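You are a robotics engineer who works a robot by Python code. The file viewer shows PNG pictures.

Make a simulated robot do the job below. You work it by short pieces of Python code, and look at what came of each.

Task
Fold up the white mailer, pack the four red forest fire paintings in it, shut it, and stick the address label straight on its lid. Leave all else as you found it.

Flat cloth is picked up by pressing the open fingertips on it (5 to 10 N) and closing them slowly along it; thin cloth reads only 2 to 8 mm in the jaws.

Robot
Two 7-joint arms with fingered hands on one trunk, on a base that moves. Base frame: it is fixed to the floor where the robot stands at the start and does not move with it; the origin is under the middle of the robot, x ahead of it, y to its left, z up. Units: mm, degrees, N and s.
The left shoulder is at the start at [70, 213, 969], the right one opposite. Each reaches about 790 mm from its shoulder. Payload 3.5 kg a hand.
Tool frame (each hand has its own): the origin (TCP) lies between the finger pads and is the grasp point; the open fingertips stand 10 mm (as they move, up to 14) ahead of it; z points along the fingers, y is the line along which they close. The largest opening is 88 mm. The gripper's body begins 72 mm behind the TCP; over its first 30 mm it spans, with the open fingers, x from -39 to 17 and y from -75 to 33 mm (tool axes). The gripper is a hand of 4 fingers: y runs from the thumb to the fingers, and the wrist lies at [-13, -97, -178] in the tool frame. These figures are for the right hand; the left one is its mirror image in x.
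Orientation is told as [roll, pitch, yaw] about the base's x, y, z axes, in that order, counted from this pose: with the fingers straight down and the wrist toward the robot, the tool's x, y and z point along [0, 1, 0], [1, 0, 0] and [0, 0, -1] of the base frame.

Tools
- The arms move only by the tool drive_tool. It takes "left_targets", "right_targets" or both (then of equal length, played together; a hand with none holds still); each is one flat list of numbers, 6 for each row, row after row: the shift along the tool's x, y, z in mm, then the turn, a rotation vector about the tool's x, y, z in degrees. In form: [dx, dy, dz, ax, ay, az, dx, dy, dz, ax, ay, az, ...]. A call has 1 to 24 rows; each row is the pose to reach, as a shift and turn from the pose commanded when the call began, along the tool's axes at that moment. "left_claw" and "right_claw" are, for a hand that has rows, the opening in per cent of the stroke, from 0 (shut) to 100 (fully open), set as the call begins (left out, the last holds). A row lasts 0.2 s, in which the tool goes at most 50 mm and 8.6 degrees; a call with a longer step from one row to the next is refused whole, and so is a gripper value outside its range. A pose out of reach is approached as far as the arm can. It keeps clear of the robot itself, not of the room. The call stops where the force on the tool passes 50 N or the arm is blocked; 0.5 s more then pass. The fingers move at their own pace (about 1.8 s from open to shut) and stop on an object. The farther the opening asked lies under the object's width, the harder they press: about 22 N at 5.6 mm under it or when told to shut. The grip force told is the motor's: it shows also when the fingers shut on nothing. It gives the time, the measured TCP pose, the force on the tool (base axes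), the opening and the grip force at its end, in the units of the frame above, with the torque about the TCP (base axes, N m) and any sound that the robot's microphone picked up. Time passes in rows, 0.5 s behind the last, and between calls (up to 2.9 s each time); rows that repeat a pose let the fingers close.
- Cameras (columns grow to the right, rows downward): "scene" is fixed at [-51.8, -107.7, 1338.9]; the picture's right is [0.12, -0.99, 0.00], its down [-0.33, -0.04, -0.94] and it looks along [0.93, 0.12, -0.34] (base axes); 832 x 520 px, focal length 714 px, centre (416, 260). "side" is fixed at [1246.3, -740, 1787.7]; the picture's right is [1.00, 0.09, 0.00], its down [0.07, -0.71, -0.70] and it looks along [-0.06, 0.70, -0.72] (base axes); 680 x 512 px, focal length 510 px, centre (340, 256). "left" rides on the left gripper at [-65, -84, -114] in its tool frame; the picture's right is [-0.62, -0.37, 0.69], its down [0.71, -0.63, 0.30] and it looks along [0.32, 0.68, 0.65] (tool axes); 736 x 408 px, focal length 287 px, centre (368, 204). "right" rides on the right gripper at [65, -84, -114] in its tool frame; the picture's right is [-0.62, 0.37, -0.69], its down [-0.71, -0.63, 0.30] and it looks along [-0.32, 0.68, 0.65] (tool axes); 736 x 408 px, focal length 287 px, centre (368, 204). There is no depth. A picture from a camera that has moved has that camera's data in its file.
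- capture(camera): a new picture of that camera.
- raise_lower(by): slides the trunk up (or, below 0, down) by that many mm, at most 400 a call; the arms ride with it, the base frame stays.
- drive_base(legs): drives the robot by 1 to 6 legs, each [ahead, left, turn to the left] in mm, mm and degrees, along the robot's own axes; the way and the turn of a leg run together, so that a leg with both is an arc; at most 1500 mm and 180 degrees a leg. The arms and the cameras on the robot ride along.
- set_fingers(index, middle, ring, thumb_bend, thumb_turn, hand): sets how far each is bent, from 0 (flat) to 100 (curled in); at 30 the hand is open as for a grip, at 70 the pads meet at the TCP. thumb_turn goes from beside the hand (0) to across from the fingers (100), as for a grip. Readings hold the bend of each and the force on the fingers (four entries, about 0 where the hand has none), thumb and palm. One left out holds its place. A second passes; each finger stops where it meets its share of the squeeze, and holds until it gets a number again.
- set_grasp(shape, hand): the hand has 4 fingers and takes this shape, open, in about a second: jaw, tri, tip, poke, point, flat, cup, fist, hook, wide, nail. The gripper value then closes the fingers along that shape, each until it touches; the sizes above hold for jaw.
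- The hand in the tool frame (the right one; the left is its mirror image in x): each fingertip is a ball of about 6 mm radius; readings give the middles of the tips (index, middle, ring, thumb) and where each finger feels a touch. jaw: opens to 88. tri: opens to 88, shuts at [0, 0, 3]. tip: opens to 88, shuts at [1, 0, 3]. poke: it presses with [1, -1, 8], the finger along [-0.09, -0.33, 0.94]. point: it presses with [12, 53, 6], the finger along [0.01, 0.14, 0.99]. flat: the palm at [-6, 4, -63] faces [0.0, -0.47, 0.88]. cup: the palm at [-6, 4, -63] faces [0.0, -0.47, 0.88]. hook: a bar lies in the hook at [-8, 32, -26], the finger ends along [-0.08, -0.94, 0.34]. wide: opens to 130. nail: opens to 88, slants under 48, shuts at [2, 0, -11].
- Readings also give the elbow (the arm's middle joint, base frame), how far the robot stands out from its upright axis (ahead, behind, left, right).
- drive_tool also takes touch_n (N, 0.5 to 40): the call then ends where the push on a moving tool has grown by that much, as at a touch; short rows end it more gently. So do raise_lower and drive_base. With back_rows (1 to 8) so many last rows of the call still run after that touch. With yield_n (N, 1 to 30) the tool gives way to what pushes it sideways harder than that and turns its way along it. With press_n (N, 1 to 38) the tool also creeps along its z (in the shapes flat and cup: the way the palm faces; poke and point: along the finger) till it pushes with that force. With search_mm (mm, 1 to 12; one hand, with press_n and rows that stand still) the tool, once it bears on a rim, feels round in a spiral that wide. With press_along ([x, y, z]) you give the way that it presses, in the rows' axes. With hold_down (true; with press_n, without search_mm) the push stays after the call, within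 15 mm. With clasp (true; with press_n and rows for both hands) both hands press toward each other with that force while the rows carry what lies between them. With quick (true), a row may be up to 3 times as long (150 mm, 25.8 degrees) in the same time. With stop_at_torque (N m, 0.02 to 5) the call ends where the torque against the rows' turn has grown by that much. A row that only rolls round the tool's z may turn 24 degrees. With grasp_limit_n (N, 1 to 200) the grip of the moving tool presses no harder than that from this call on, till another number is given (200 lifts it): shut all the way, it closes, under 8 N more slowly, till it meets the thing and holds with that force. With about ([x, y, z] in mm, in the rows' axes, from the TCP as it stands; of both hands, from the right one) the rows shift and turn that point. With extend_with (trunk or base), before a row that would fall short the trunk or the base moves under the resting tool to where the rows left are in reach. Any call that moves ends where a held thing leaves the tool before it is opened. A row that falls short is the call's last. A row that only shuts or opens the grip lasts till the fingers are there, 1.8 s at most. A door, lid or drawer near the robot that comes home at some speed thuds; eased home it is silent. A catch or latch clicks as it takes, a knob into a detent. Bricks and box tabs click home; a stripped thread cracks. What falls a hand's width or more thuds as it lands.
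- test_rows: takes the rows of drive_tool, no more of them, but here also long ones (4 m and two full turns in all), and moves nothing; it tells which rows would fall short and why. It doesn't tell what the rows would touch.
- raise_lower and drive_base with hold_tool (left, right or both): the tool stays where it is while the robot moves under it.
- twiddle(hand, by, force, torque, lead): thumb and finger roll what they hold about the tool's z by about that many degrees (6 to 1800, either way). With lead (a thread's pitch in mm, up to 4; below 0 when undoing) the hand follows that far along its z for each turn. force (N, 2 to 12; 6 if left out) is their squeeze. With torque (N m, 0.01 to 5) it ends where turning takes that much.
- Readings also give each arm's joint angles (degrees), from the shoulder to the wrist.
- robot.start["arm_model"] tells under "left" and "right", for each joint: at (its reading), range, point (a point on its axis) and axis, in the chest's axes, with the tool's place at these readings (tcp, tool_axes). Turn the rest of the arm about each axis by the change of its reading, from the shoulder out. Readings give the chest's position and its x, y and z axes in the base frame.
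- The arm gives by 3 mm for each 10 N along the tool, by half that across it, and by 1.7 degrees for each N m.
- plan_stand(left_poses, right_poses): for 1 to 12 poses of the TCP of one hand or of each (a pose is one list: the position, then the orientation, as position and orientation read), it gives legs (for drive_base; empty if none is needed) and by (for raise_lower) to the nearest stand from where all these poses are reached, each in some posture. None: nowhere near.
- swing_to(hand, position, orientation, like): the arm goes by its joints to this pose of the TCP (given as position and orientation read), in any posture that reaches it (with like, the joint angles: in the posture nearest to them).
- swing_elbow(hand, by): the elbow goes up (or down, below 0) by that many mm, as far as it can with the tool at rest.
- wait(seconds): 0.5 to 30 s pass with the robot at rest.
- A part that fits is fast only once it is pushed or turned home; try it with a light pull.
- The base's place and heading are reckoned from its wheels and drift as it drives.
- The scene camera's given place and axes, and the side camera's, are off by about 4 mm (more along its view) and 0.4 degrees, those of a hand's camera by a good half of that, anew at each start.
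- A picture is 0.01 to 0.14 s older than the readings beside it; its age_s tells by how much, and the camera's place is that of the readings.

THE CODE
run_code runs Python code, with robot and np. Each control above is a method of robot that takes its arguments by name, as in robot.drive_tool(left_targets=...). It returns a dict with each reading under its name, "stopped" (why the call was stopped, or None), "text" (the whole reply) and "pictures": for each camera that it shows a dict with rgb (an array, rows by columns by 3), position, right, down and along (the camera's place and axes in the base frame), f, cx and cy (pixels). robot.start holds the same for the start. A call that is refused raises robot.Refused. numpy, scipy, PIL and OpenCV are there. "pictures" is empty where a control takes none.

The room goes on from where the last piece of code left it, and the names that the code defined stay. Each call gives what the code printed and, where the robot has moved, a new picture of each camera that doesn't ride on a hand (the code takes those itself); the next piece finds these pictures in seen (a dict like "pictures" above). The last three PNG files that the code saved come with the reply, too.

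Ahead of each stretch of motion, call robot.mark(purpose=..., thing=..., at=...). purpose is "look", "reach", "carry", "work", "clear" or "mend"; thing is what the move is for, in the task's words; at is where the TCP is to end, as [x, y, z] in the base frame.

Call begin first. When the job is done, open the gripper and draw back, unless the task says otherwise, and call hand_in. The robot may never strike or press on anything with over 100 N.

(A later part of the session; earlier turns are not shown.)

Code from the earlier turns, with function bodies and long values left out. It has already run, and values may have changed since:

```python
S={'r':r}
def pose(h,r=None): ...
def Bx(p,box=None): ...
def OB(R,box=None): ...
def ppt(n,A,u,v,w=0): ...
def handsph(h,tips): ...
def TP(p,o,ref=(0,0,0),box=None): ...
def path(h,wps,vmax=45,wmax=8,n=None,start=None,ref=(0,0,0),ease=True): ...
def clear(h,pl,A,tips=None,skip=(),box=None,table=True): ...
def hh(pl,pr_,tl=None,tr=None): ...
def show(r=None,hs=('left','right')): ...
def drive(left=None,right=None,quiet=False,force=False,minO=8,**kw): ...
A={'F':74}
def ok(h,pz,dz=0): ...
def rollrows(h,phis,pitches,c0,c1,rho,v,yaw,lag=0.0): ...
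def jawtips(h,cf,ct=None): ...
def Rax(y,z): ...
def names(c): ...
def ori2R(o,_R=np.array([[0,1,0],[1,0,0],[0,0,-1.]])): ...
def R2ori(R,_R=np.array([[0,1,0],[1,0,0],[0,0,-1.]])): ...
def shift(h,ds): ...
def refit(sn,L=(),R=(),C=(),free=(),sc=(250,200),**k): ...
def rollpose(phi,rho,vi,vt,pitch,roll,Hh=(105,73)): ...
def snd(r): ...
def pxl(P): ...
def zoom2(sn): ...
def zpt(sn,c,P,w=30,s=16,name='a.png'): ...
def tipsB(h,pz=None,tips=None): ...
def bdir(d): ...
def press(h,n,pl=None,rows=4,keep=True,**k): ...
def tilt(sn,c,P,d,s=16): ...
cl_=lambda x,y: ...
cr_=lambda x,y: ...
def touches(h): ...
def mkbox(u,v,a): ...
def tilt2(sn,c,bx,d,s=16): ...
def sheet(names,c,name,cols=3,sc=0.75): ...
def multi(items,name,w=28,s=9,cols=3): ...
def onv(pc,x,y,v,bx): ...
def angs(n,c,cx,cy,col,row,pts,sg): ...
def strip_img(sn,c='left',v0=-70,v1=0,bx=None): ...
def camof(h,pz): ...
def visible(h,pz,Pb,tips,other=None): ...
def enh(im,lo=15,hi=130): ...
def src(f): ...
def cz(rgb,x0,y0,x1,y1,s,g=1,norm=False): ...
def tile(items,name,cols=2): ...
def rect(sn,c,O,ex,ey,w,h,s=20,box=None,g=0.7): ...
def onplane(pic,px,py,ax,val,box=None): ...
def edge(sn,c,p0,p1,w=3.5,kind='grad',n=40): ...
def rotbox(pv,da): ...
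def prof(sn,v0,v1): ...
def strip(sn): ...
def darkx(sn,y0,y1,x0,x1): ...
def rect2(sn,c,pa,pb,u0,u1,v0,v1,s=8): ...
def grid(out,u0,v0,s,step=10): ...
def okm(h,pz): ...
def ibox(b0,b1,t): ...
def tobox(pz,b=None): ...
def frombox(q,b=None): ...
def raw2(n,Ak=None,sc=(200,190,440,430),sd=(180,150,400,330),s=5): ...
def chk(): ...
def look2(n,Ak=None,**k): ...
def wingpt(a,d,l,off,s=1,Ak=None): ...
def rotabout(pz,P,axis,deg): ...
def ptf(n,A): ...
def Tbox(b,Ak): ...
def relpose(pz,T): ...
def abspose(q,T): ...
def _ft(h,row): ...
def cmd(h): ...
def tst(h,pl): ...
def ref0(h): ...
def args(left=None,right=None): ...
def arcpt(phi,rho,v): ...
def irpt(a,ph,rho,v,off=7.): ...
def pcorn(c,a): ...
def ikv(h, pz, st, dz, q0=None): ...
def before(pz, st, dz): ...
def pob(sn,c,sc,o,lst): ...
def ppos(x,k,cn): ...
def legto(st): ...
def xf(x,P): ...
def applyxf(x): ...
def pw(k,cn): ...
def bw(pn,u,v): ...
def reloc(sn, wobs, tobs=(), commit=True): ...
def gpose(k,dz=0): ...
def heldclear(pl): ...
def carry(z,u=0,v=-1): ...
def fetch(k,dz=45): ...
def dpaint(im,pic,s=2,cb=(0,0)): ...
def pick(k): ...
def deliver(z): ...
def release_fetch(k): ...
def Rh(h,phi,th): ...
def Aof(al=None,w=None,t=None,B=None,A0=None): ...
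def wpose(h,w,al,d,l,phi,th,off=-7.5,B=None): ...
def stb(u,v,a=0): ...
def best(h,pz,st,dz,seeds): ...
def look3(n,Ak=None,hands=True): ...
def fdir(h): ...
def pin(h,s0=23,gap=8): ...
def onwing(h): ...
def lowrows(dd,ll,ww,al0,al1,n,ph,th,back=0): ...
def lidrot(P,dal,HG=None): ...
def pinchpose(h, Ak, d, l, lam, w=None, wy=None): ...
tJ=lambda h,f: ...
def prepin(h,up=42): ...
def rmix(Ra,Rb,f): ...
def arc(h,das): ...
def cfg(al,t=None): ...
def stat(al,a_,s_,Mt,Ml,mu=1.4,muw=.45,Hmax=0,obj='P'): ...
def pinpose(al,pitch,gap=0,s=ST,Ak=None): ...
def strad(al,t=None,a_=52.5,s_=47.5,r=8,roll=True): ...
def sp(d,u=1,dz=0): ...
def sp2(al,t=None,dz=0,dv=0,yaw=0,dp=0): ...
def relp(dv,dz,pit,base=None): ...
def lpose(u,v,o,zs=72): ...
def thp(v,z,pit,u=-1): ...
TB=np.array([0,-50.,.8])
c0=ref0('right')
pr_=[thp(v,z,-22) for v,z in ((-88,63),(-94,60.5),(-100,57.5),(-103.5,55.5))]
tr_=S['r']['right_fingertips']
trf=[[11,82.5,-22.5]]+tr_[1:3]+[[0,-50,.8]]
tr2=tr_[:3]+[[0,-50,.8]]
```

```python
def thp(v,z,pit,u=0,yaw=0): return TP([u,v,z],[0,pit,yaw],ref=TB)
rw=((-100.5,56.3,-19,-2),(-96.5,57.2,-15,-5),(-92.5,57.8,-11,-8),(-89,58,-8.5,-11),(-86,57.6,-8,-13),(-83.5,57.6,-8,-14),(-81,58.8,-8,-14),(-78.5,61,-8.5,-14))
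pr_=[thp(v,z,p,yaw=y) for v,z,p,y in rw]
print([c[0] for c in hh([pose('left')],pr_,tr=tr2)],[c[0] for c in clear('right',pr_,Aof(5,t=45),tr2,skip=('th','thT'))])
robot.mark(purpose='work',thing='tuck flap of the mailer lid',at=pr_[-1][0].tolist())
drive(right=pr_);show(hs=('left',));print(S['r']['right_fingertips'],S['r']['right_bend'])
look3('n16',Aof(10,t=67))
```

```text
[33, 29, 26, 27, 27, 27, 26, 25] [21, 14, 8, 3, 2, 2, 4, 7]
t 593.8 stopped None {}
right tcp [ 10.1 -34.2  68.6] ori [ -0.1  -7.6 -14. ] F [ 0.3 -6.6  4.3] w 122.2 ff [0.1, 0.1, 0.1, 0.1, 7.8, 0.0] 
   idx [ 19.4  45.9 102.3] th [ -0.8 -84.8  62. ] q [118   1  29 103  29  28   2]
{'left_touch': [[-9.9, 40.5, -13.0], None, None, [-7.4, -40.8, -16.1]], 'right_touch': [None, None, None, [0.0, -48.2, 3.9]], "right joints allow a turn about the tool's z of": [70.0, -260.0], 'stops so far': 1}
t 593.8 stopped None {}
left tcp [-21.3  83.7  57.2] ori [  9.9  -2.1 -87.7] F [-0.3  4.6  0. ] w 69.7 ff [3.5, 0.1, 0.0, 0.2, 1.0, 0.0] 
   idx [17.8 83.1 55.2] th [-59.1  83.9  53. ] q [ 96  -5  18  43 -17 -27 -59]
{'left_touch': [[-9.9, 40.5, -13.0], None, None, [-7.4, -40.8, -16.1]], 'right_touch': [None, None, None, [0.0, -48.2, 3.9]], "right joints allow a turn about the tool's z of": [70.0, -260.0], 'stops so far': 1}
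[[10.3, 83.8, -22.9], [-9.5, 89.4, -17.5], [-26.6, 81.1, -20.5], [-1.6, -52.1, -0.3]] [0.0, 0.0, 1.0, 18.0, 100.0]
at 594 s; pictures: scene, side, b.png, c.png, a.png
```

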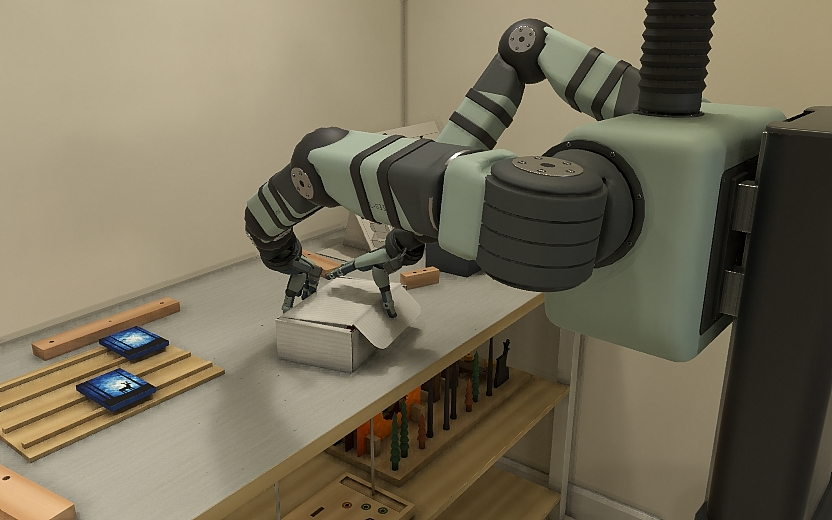

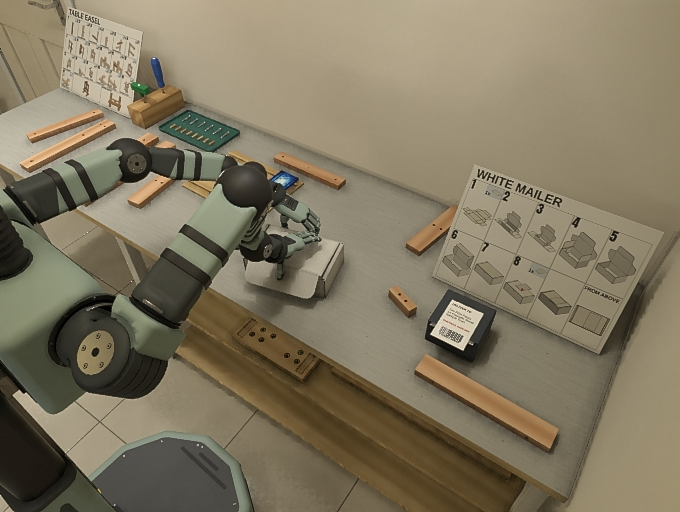

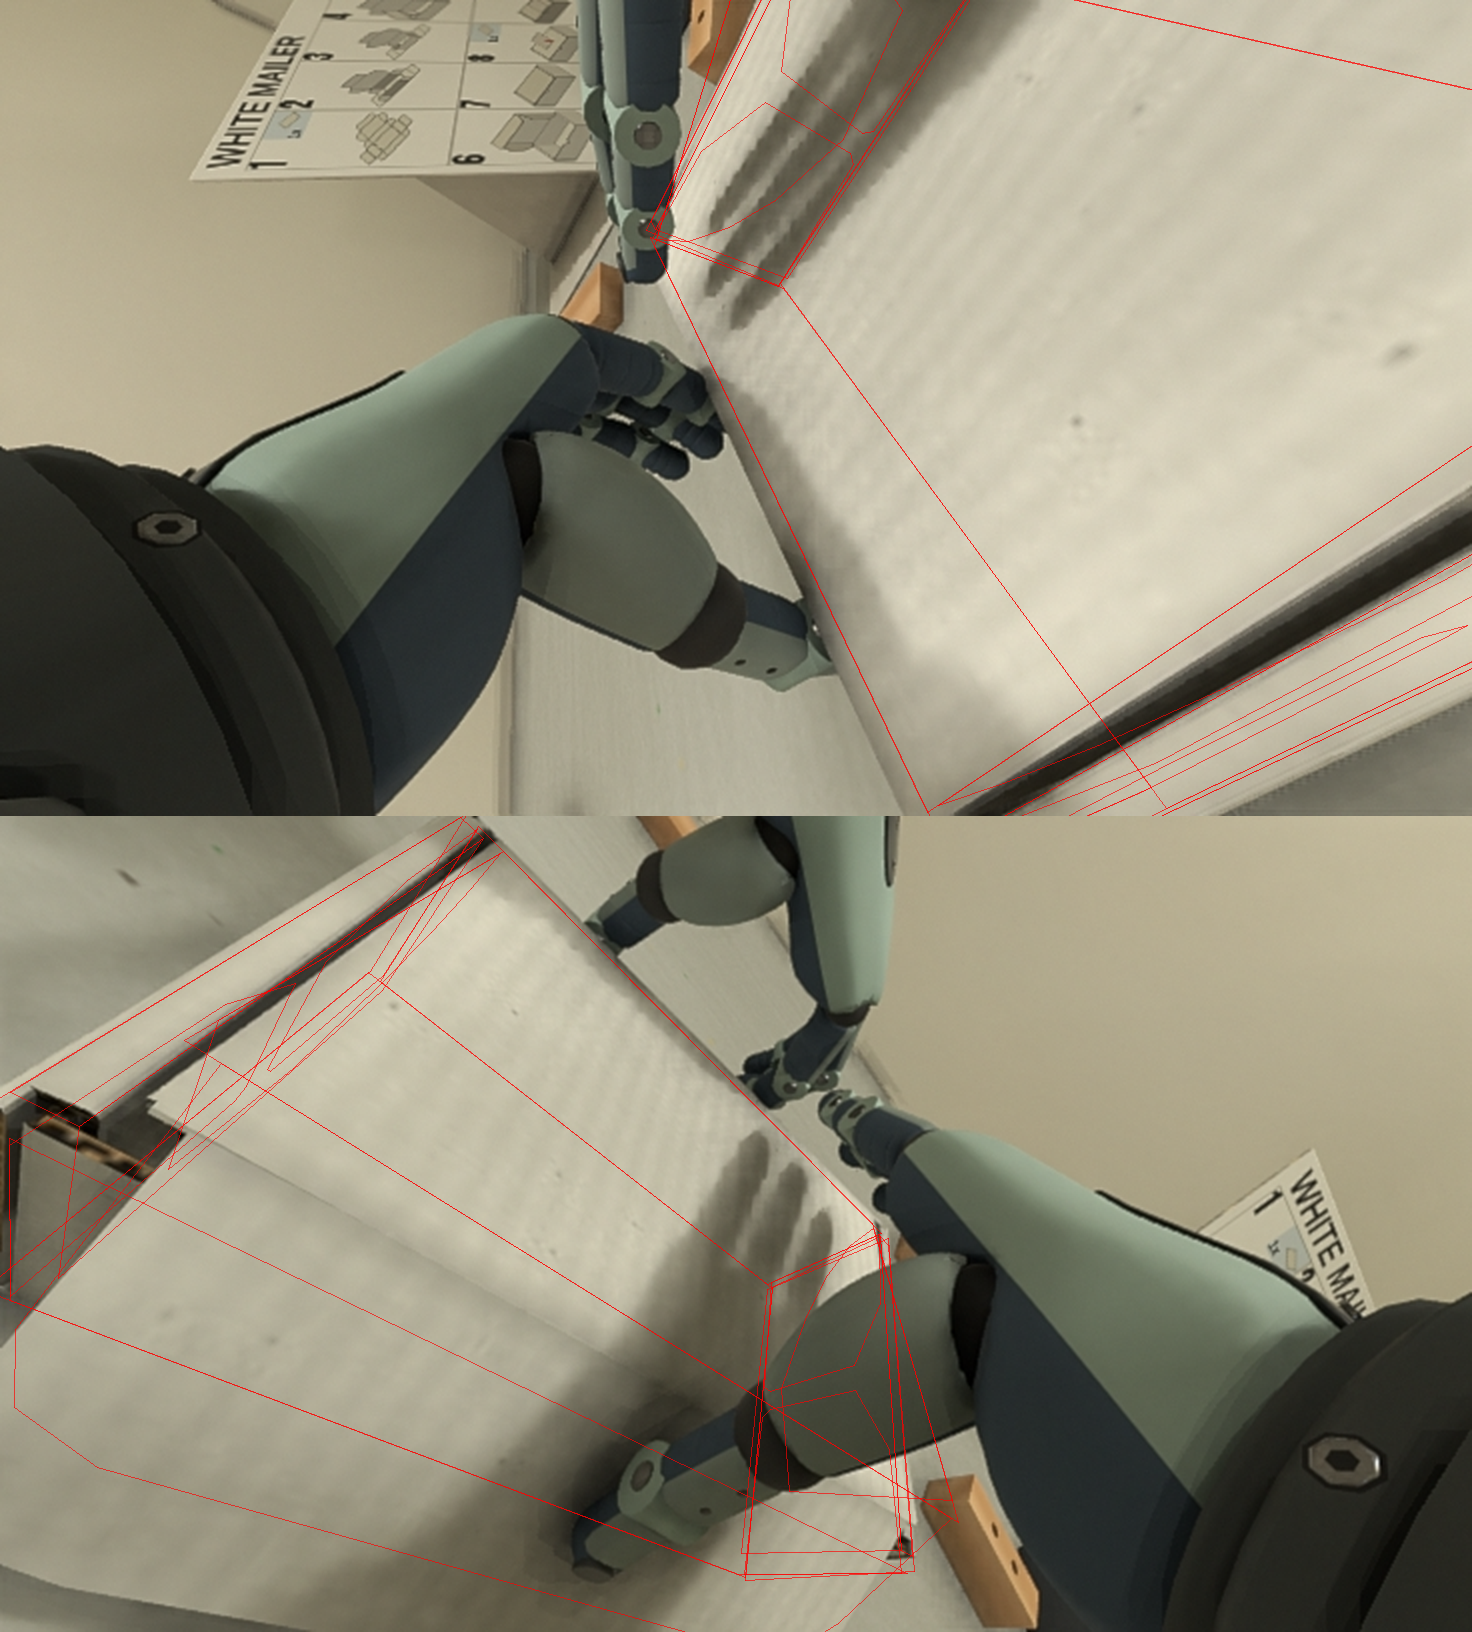

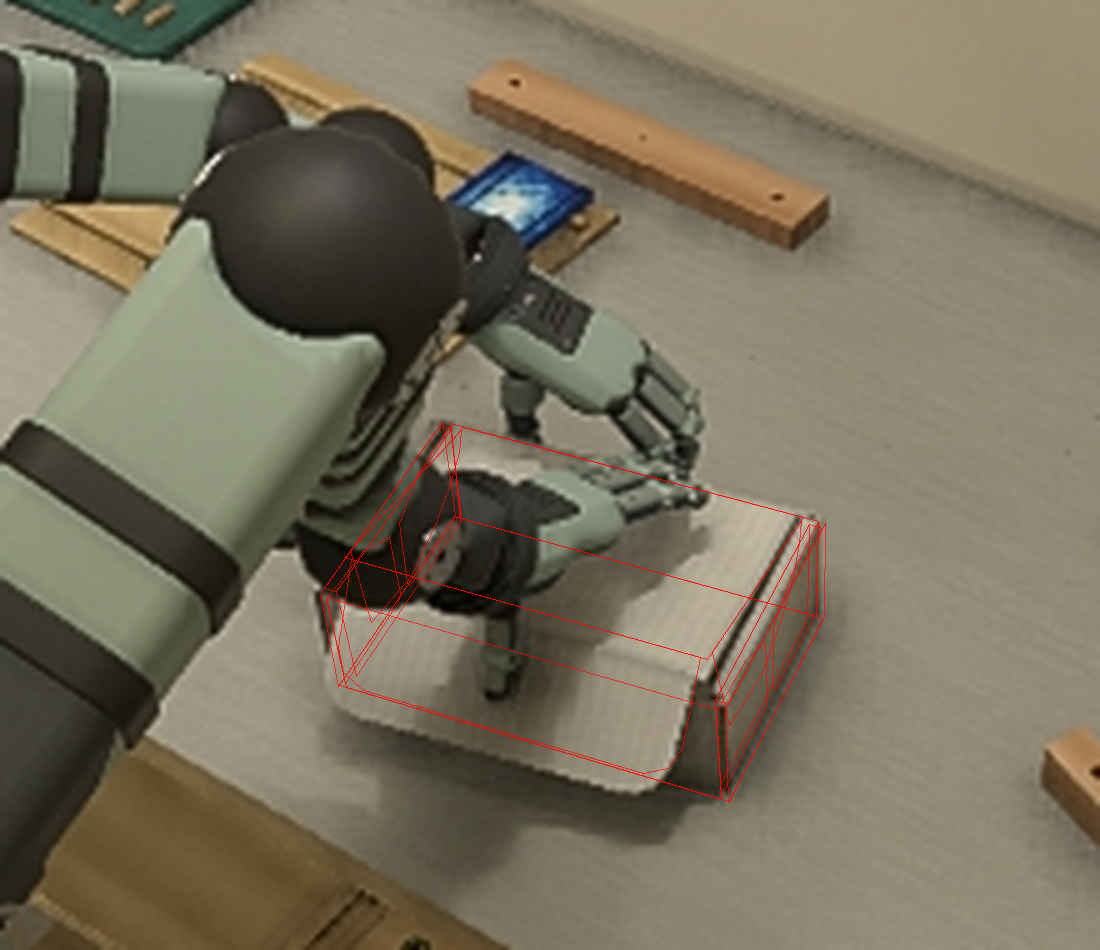

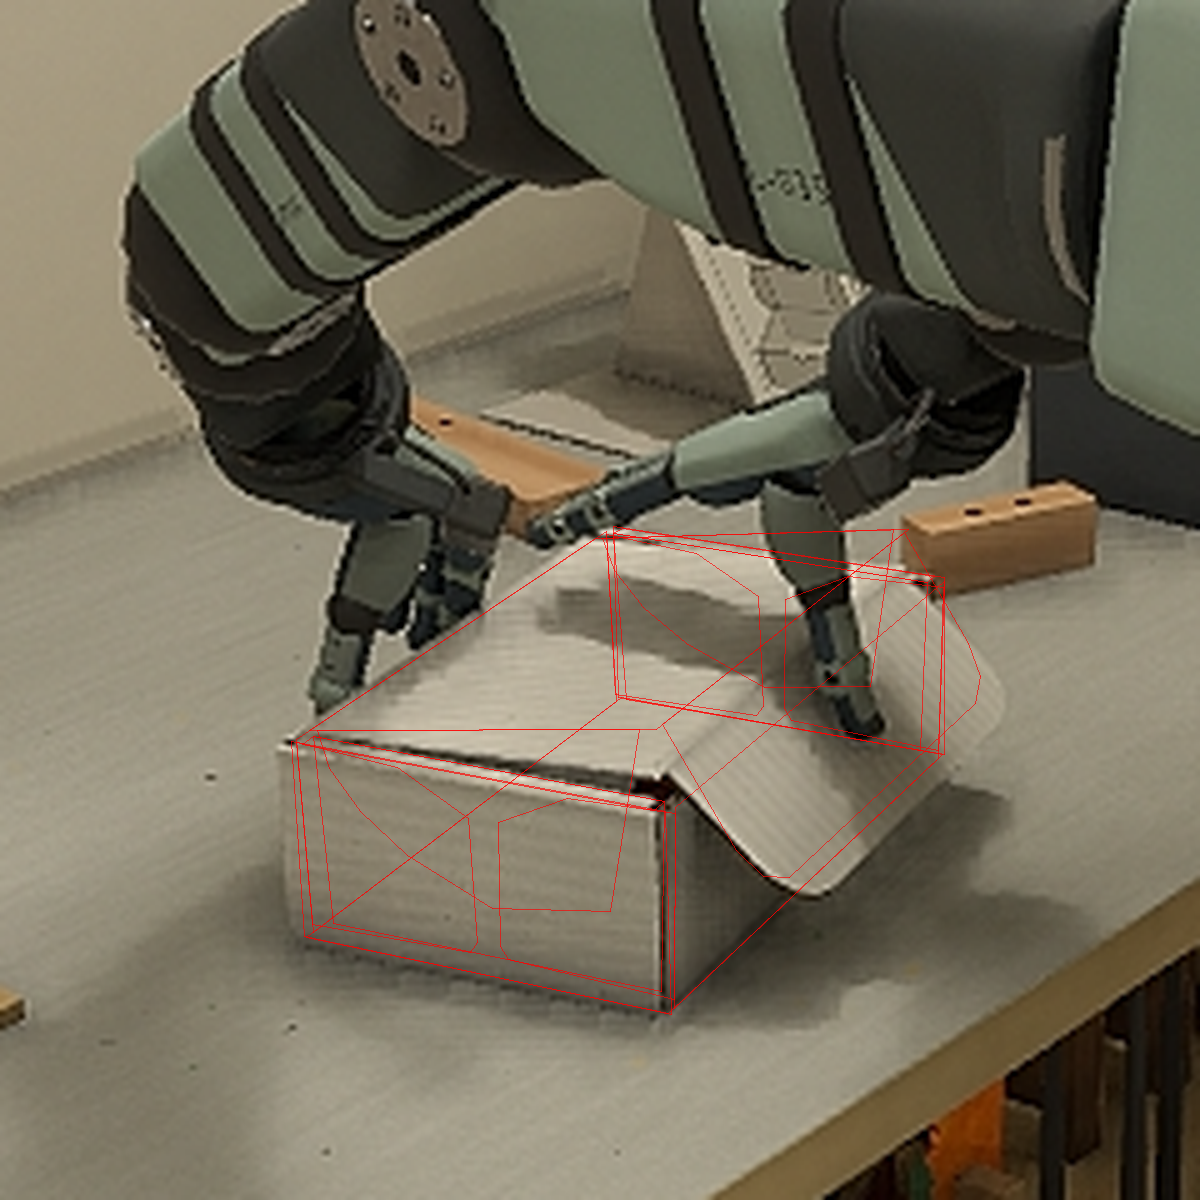

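```python
rw=((-77.5,63.5,-9),(-76.5,66.5,-10),(-75.5,70,-11.5),(-73.8,74,-13),(-72,78,-14.5),(-70.3,82,-16))
pr_=[thp(v,z,p,yaw=-14) for v,z,p in rw]
tr2=S['r']['right_fingertips'];print([c[0] for c in hh([pose('left')],pr_,tr=tr2)])
drive(right=pr_);show(hs=('left',));print(S['r']['right_fingertips'],S['r']['right_bend'])
A.update(B=86,F=87);look3('n17',Aof(16,t=76))
```

```text
[12, 13, 13, 14, 16, 18]
t 595.5 stopped None {}
right tcp [ 11.6 -22.9  97.3] ori [ -0.1 -15.6 -14. ] F [ 0.5 -0.3  0.2] w 111.2 ff [0.0, 0.1, 0.1, 0.0, 0.4, 0.1] 
   idx [ 19.6  51.9 141.8] th [  1.5 -59.1  83.3] q [121   0  30 106  31  36   6]
{'left_touch': [[-10.7, 40.4, -14.8], None, None, None], 'right_touch': [None, None, None, [-0.6, -42.4, 9.6]], "right joints allow a turn about the tool's z of": [90.0, -250.0], 'stops so far': 1}
t 595.5 stopped None {}
left tcp [-21.   83.5  56.4] ori [  9.9  -2.2 -87.9] F [-1.   1.8  0.3] w 71.0 ff [1.1, 0.0, 0.1, 0.1, 0.3, 0.0] 
   idx [19.2 80.8 53.5] th [-60.9  83.2  51.8] q [ 96  -5  18  44 -17 -27 -59]
{'left_touch': [[-10.7, 40.4, -14.8], None, None, None], 'right_touch': [None, None, None, [-0.6, -42.4, 9.6]], "right joints allow a turn about the tool's z of": [90.0, -250.0], 'stops so far': 1}
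[[10.3, 83.8, -22.9], [-9.5, 89.4, -17.5], [-26.6, 81.1, -20.5], [1.1, -39.9, 3.3]] [0.0, 0.0, 1.0, 32.0, 100.0]
at 596 s; pictures: scene, side, b.png, c.png, a.png
```

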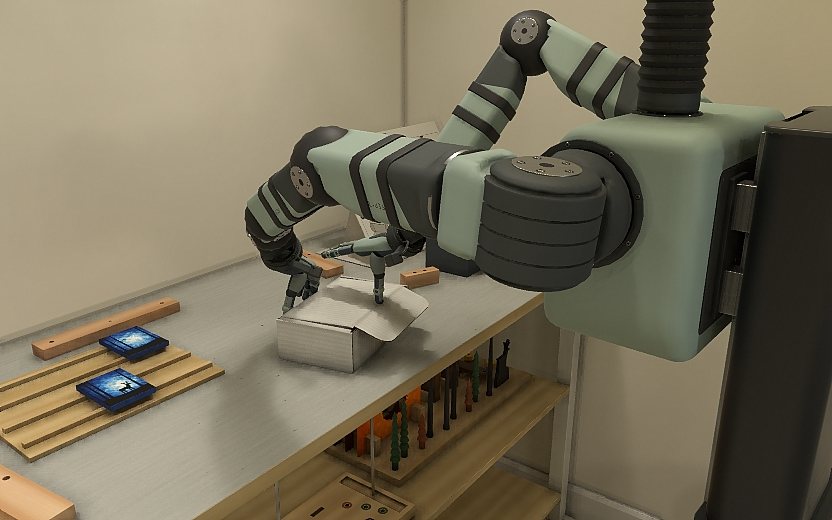

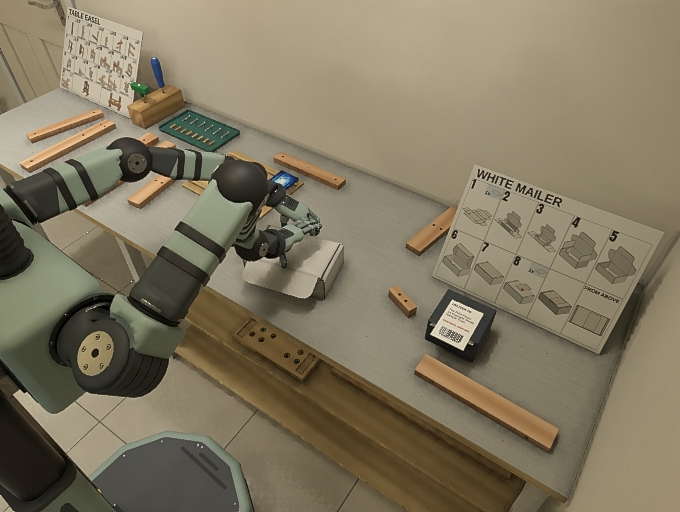

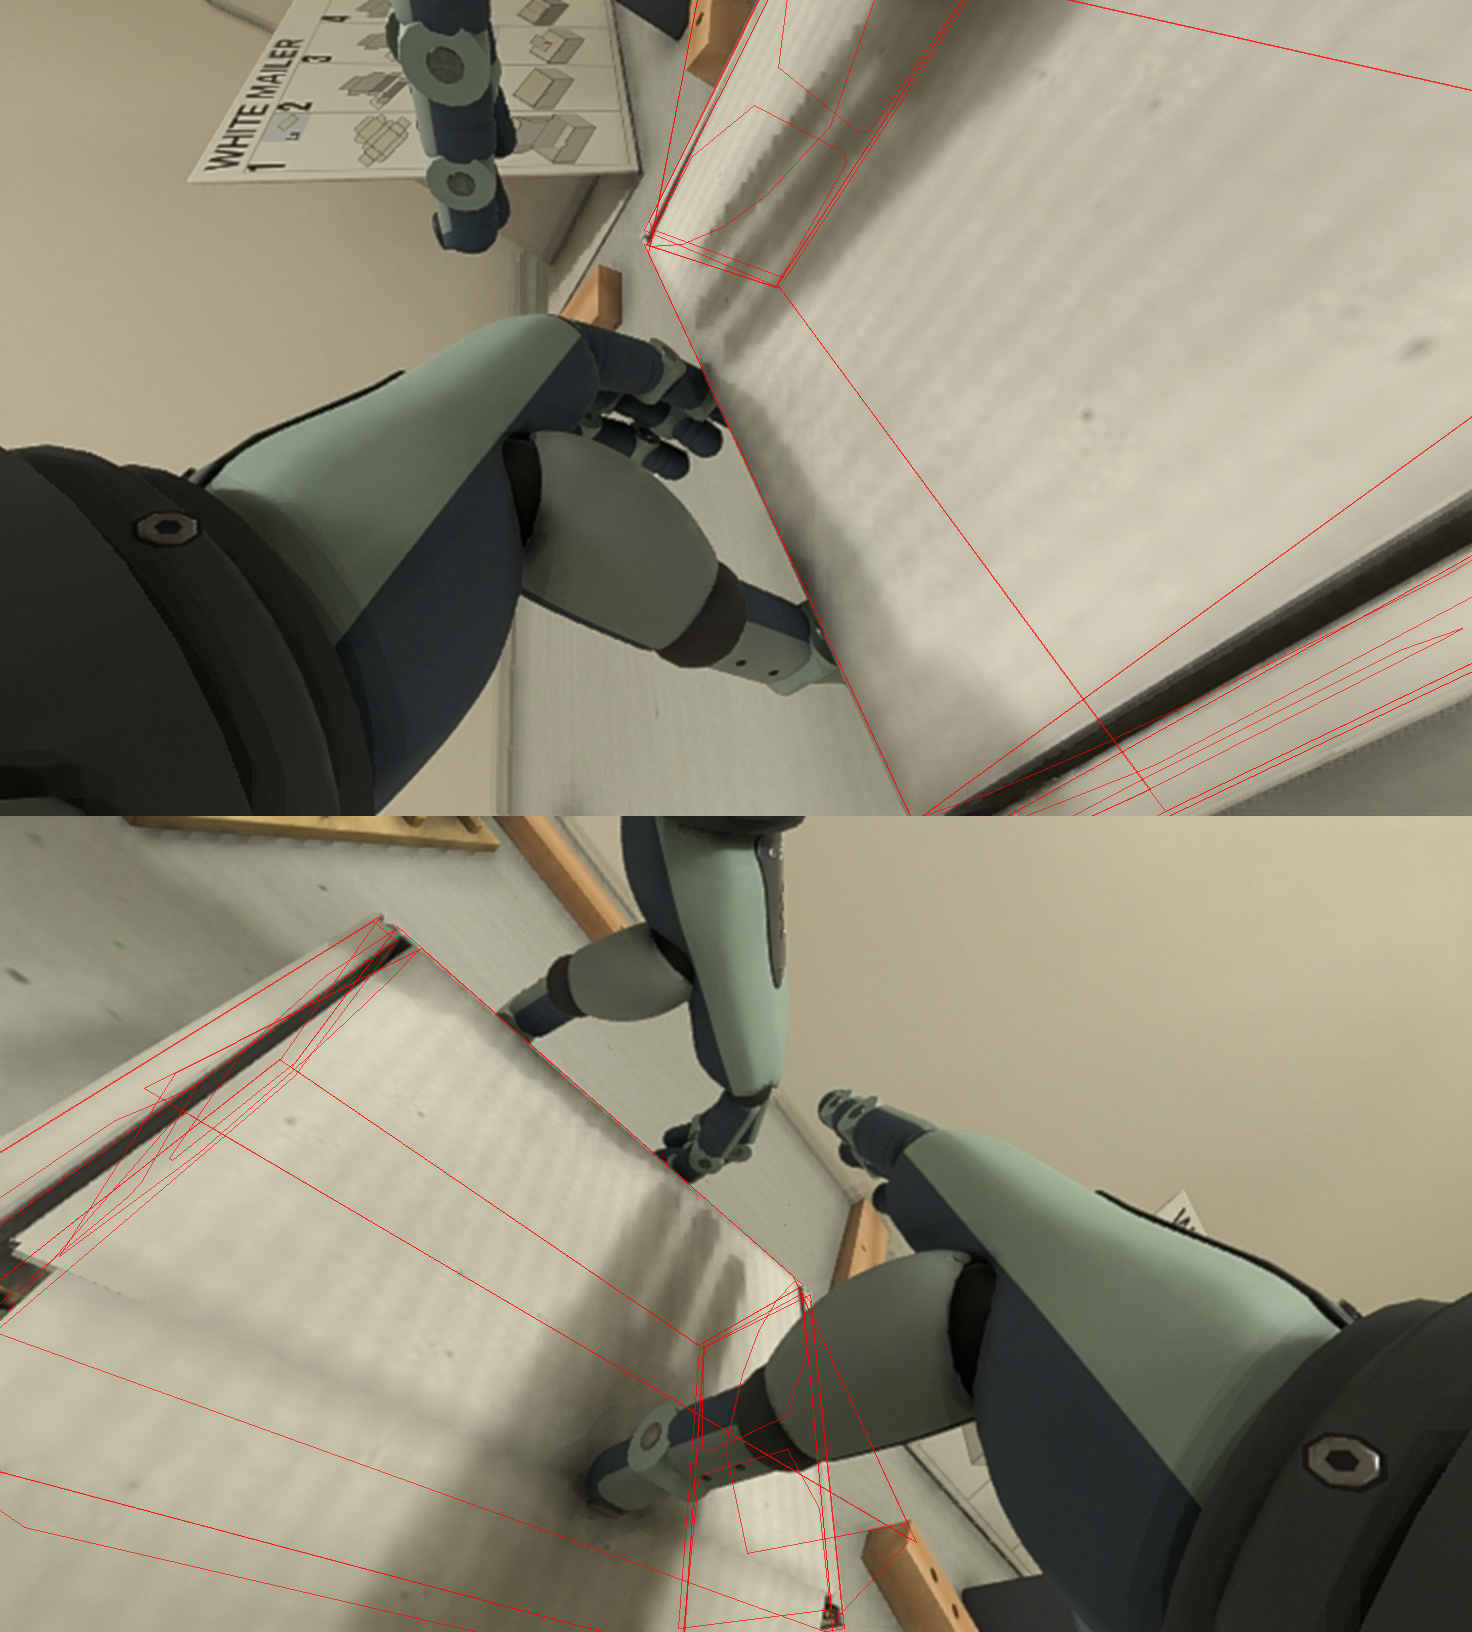

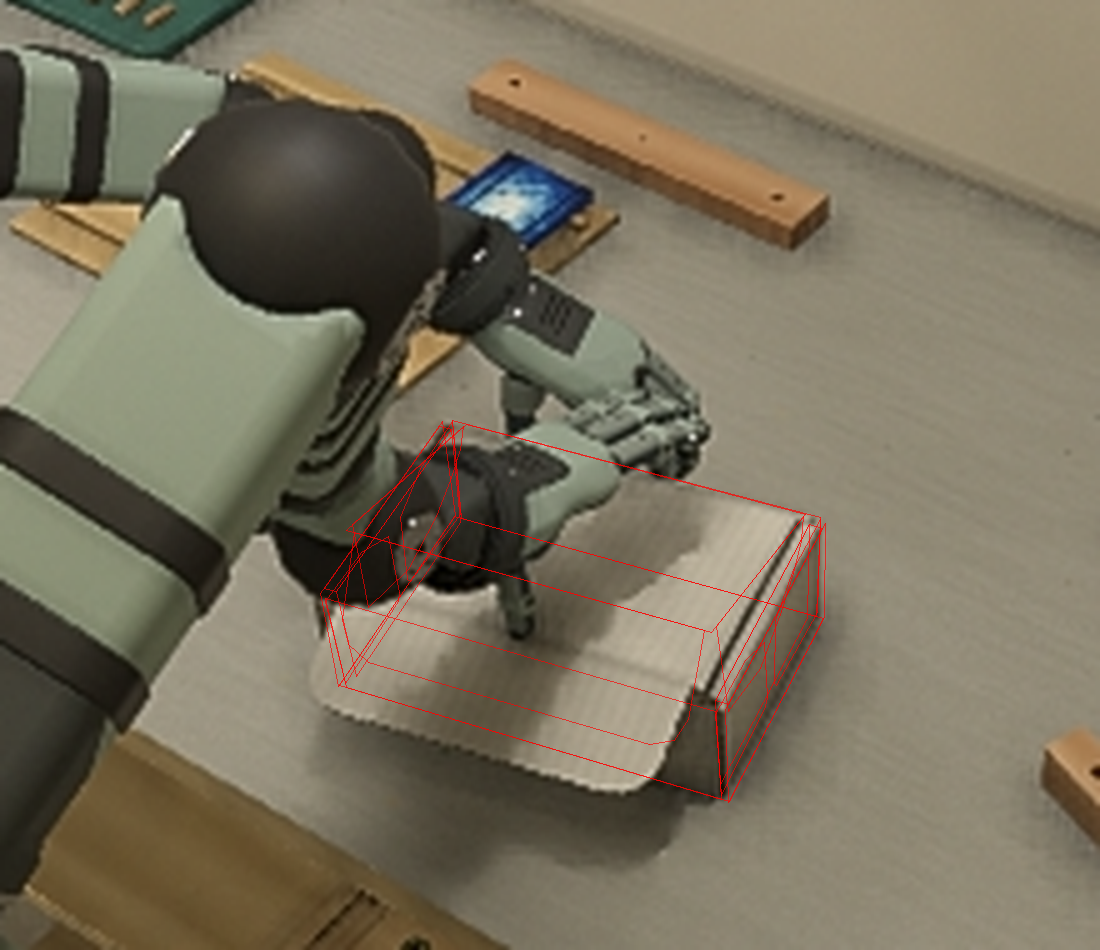

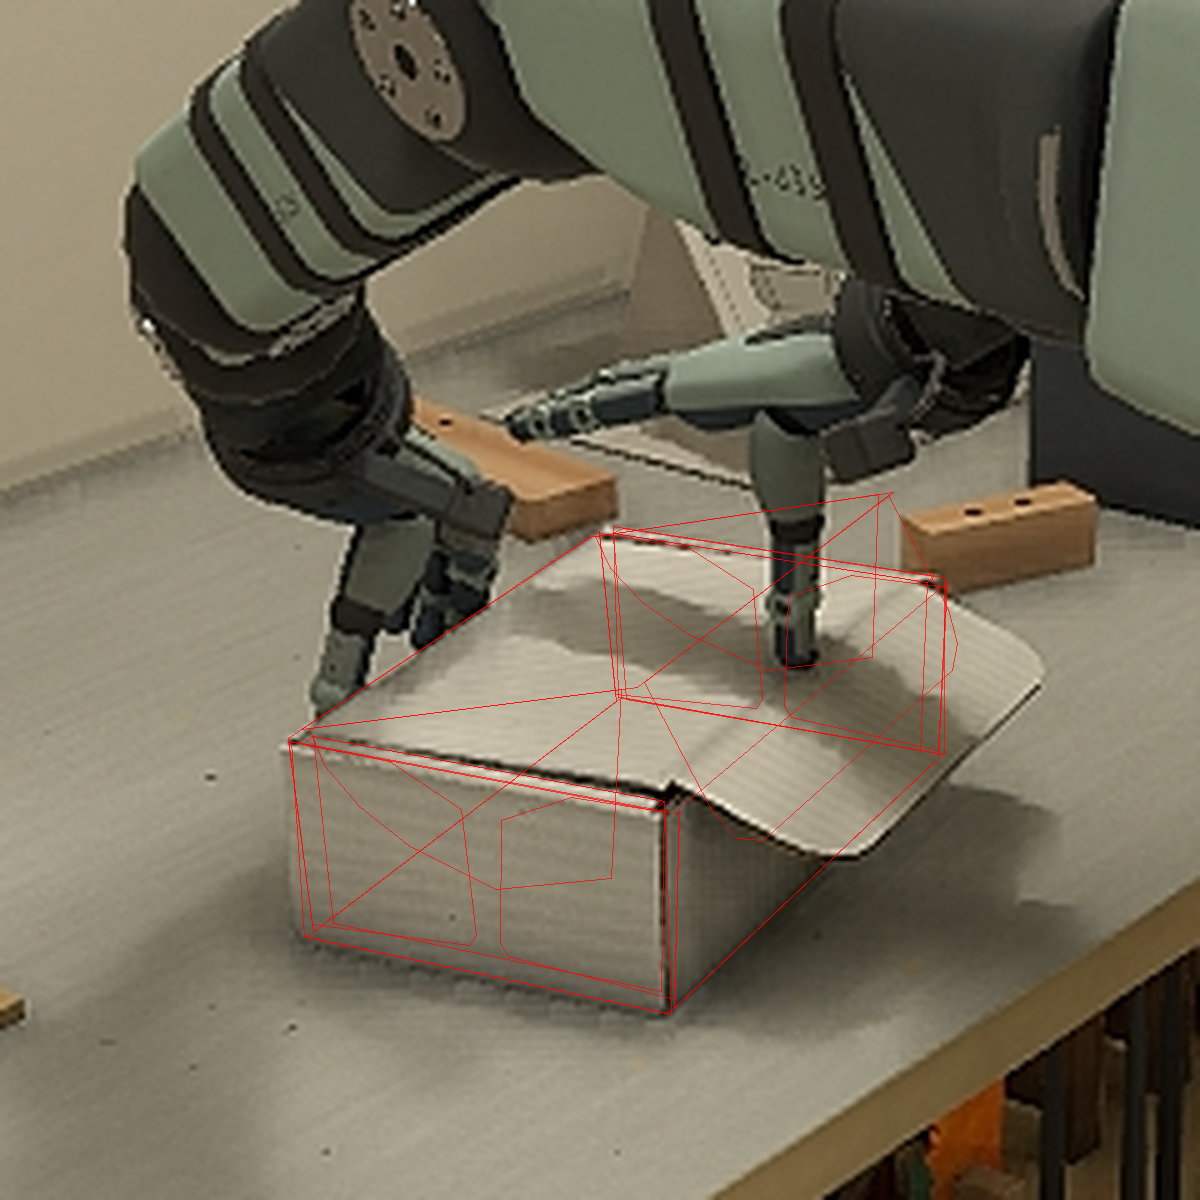

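```python
A.update(Aof(3,t=29,B=87));print(ppt('tuck',A,0,330))
c0=ref0('right');tj=jawtips('right',1)
w=[thp(-76,92,-21,yaw=-11),thp(-118,84,-28,yaw=-4),thp(-137,62,-31)]
pr_=path('right',w,start=c0,vmax=30)
print(len(pr_),[c for c in clear('right',pr_,A,tj)],[ok('right',z)[2] for z in pr_],tst('right',pr_),ok('right',thp(-135,40,-31)))
robot.mark(purpose='mend',thing='free edge of the tuck flap',at=pr_[-1][0].tolist())
drive(right=pr_,right_claw=100);show(hs=('left',));print(S['r']['right_fingertips'])
look3('n18')
```

```text
[   0.  -116.7   48.7]
5 [(9, 'thT', 'tuck'), (15, 'thT', 'tuck'), (22, 'thT', 'tuck'), (20, 'thT', 'tuck'), (16, 'thT', 'tuck')] [36, 30, 22, 19, 21] every row is in reach ([105, 10, 9, 120, -56, 68, -74], 0, 24)
t 596.8 stopped stopped in row 4 (left hand): the held thing left the tool; the commanded pose is now the measured one {}
right tcp [  5.7 -53.4 107.8] ori [ -0.3 -25.3  -6.5] F [ 0.3 -0.1  0.7] w 82.2 ff [0.0, 0.1, 0.0, 0.1, 0.4, 0.1] 
   idx [  6.5  -7.6 126.5] th [ -0.5 -98.8  85.2] q [123   1  24 119  21  56  -1]
{'right_touch': [None, None, None, [1.3, -52.0, 7.1]], "right joints allow a turn about the tool's z of": [0.0, 0.0], 'stops so far': 1, 'stopped in row 4 (left hand)': 'the held thing left the tool; the commanded pose is now the measured one'}
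t 596.8 stopped stopped in row 4 (left hand): the held thing left the tool; the commanded pose is now the measured one {}
left tcp [-21.7  82.7  55.1] ori [  9.8  -2.2 -88. ] F [ 0.9 -0.2  0.1] w 72.9 ff [0.2, 0.0, 0.1, 0.1, 0.1, 0.0] 
   idx [19.4 79.7 51.5] th [-63.7  82.3  51. ] q [ 96  -5  18  44 -17 -27 -59]
{'right_touch': [None, None, None, [1.3, -52.0, 7.1]], "right joints allow a turn about the tool's z of": [0.0, 0.0], 'stops so far': 1, 'stopped in row 4 (left hand)': 'the held thing left the tool; the commanded pose is now the measured one'}
[[4.4, 49.3, 2.5], [-9.2, 49.9, 3.2], [-24.7, 50.9, -0.4], [1.0, -51.0, 0.8]]
at 597 s; pictures: scene, side, b.png, c.png, a.png
```

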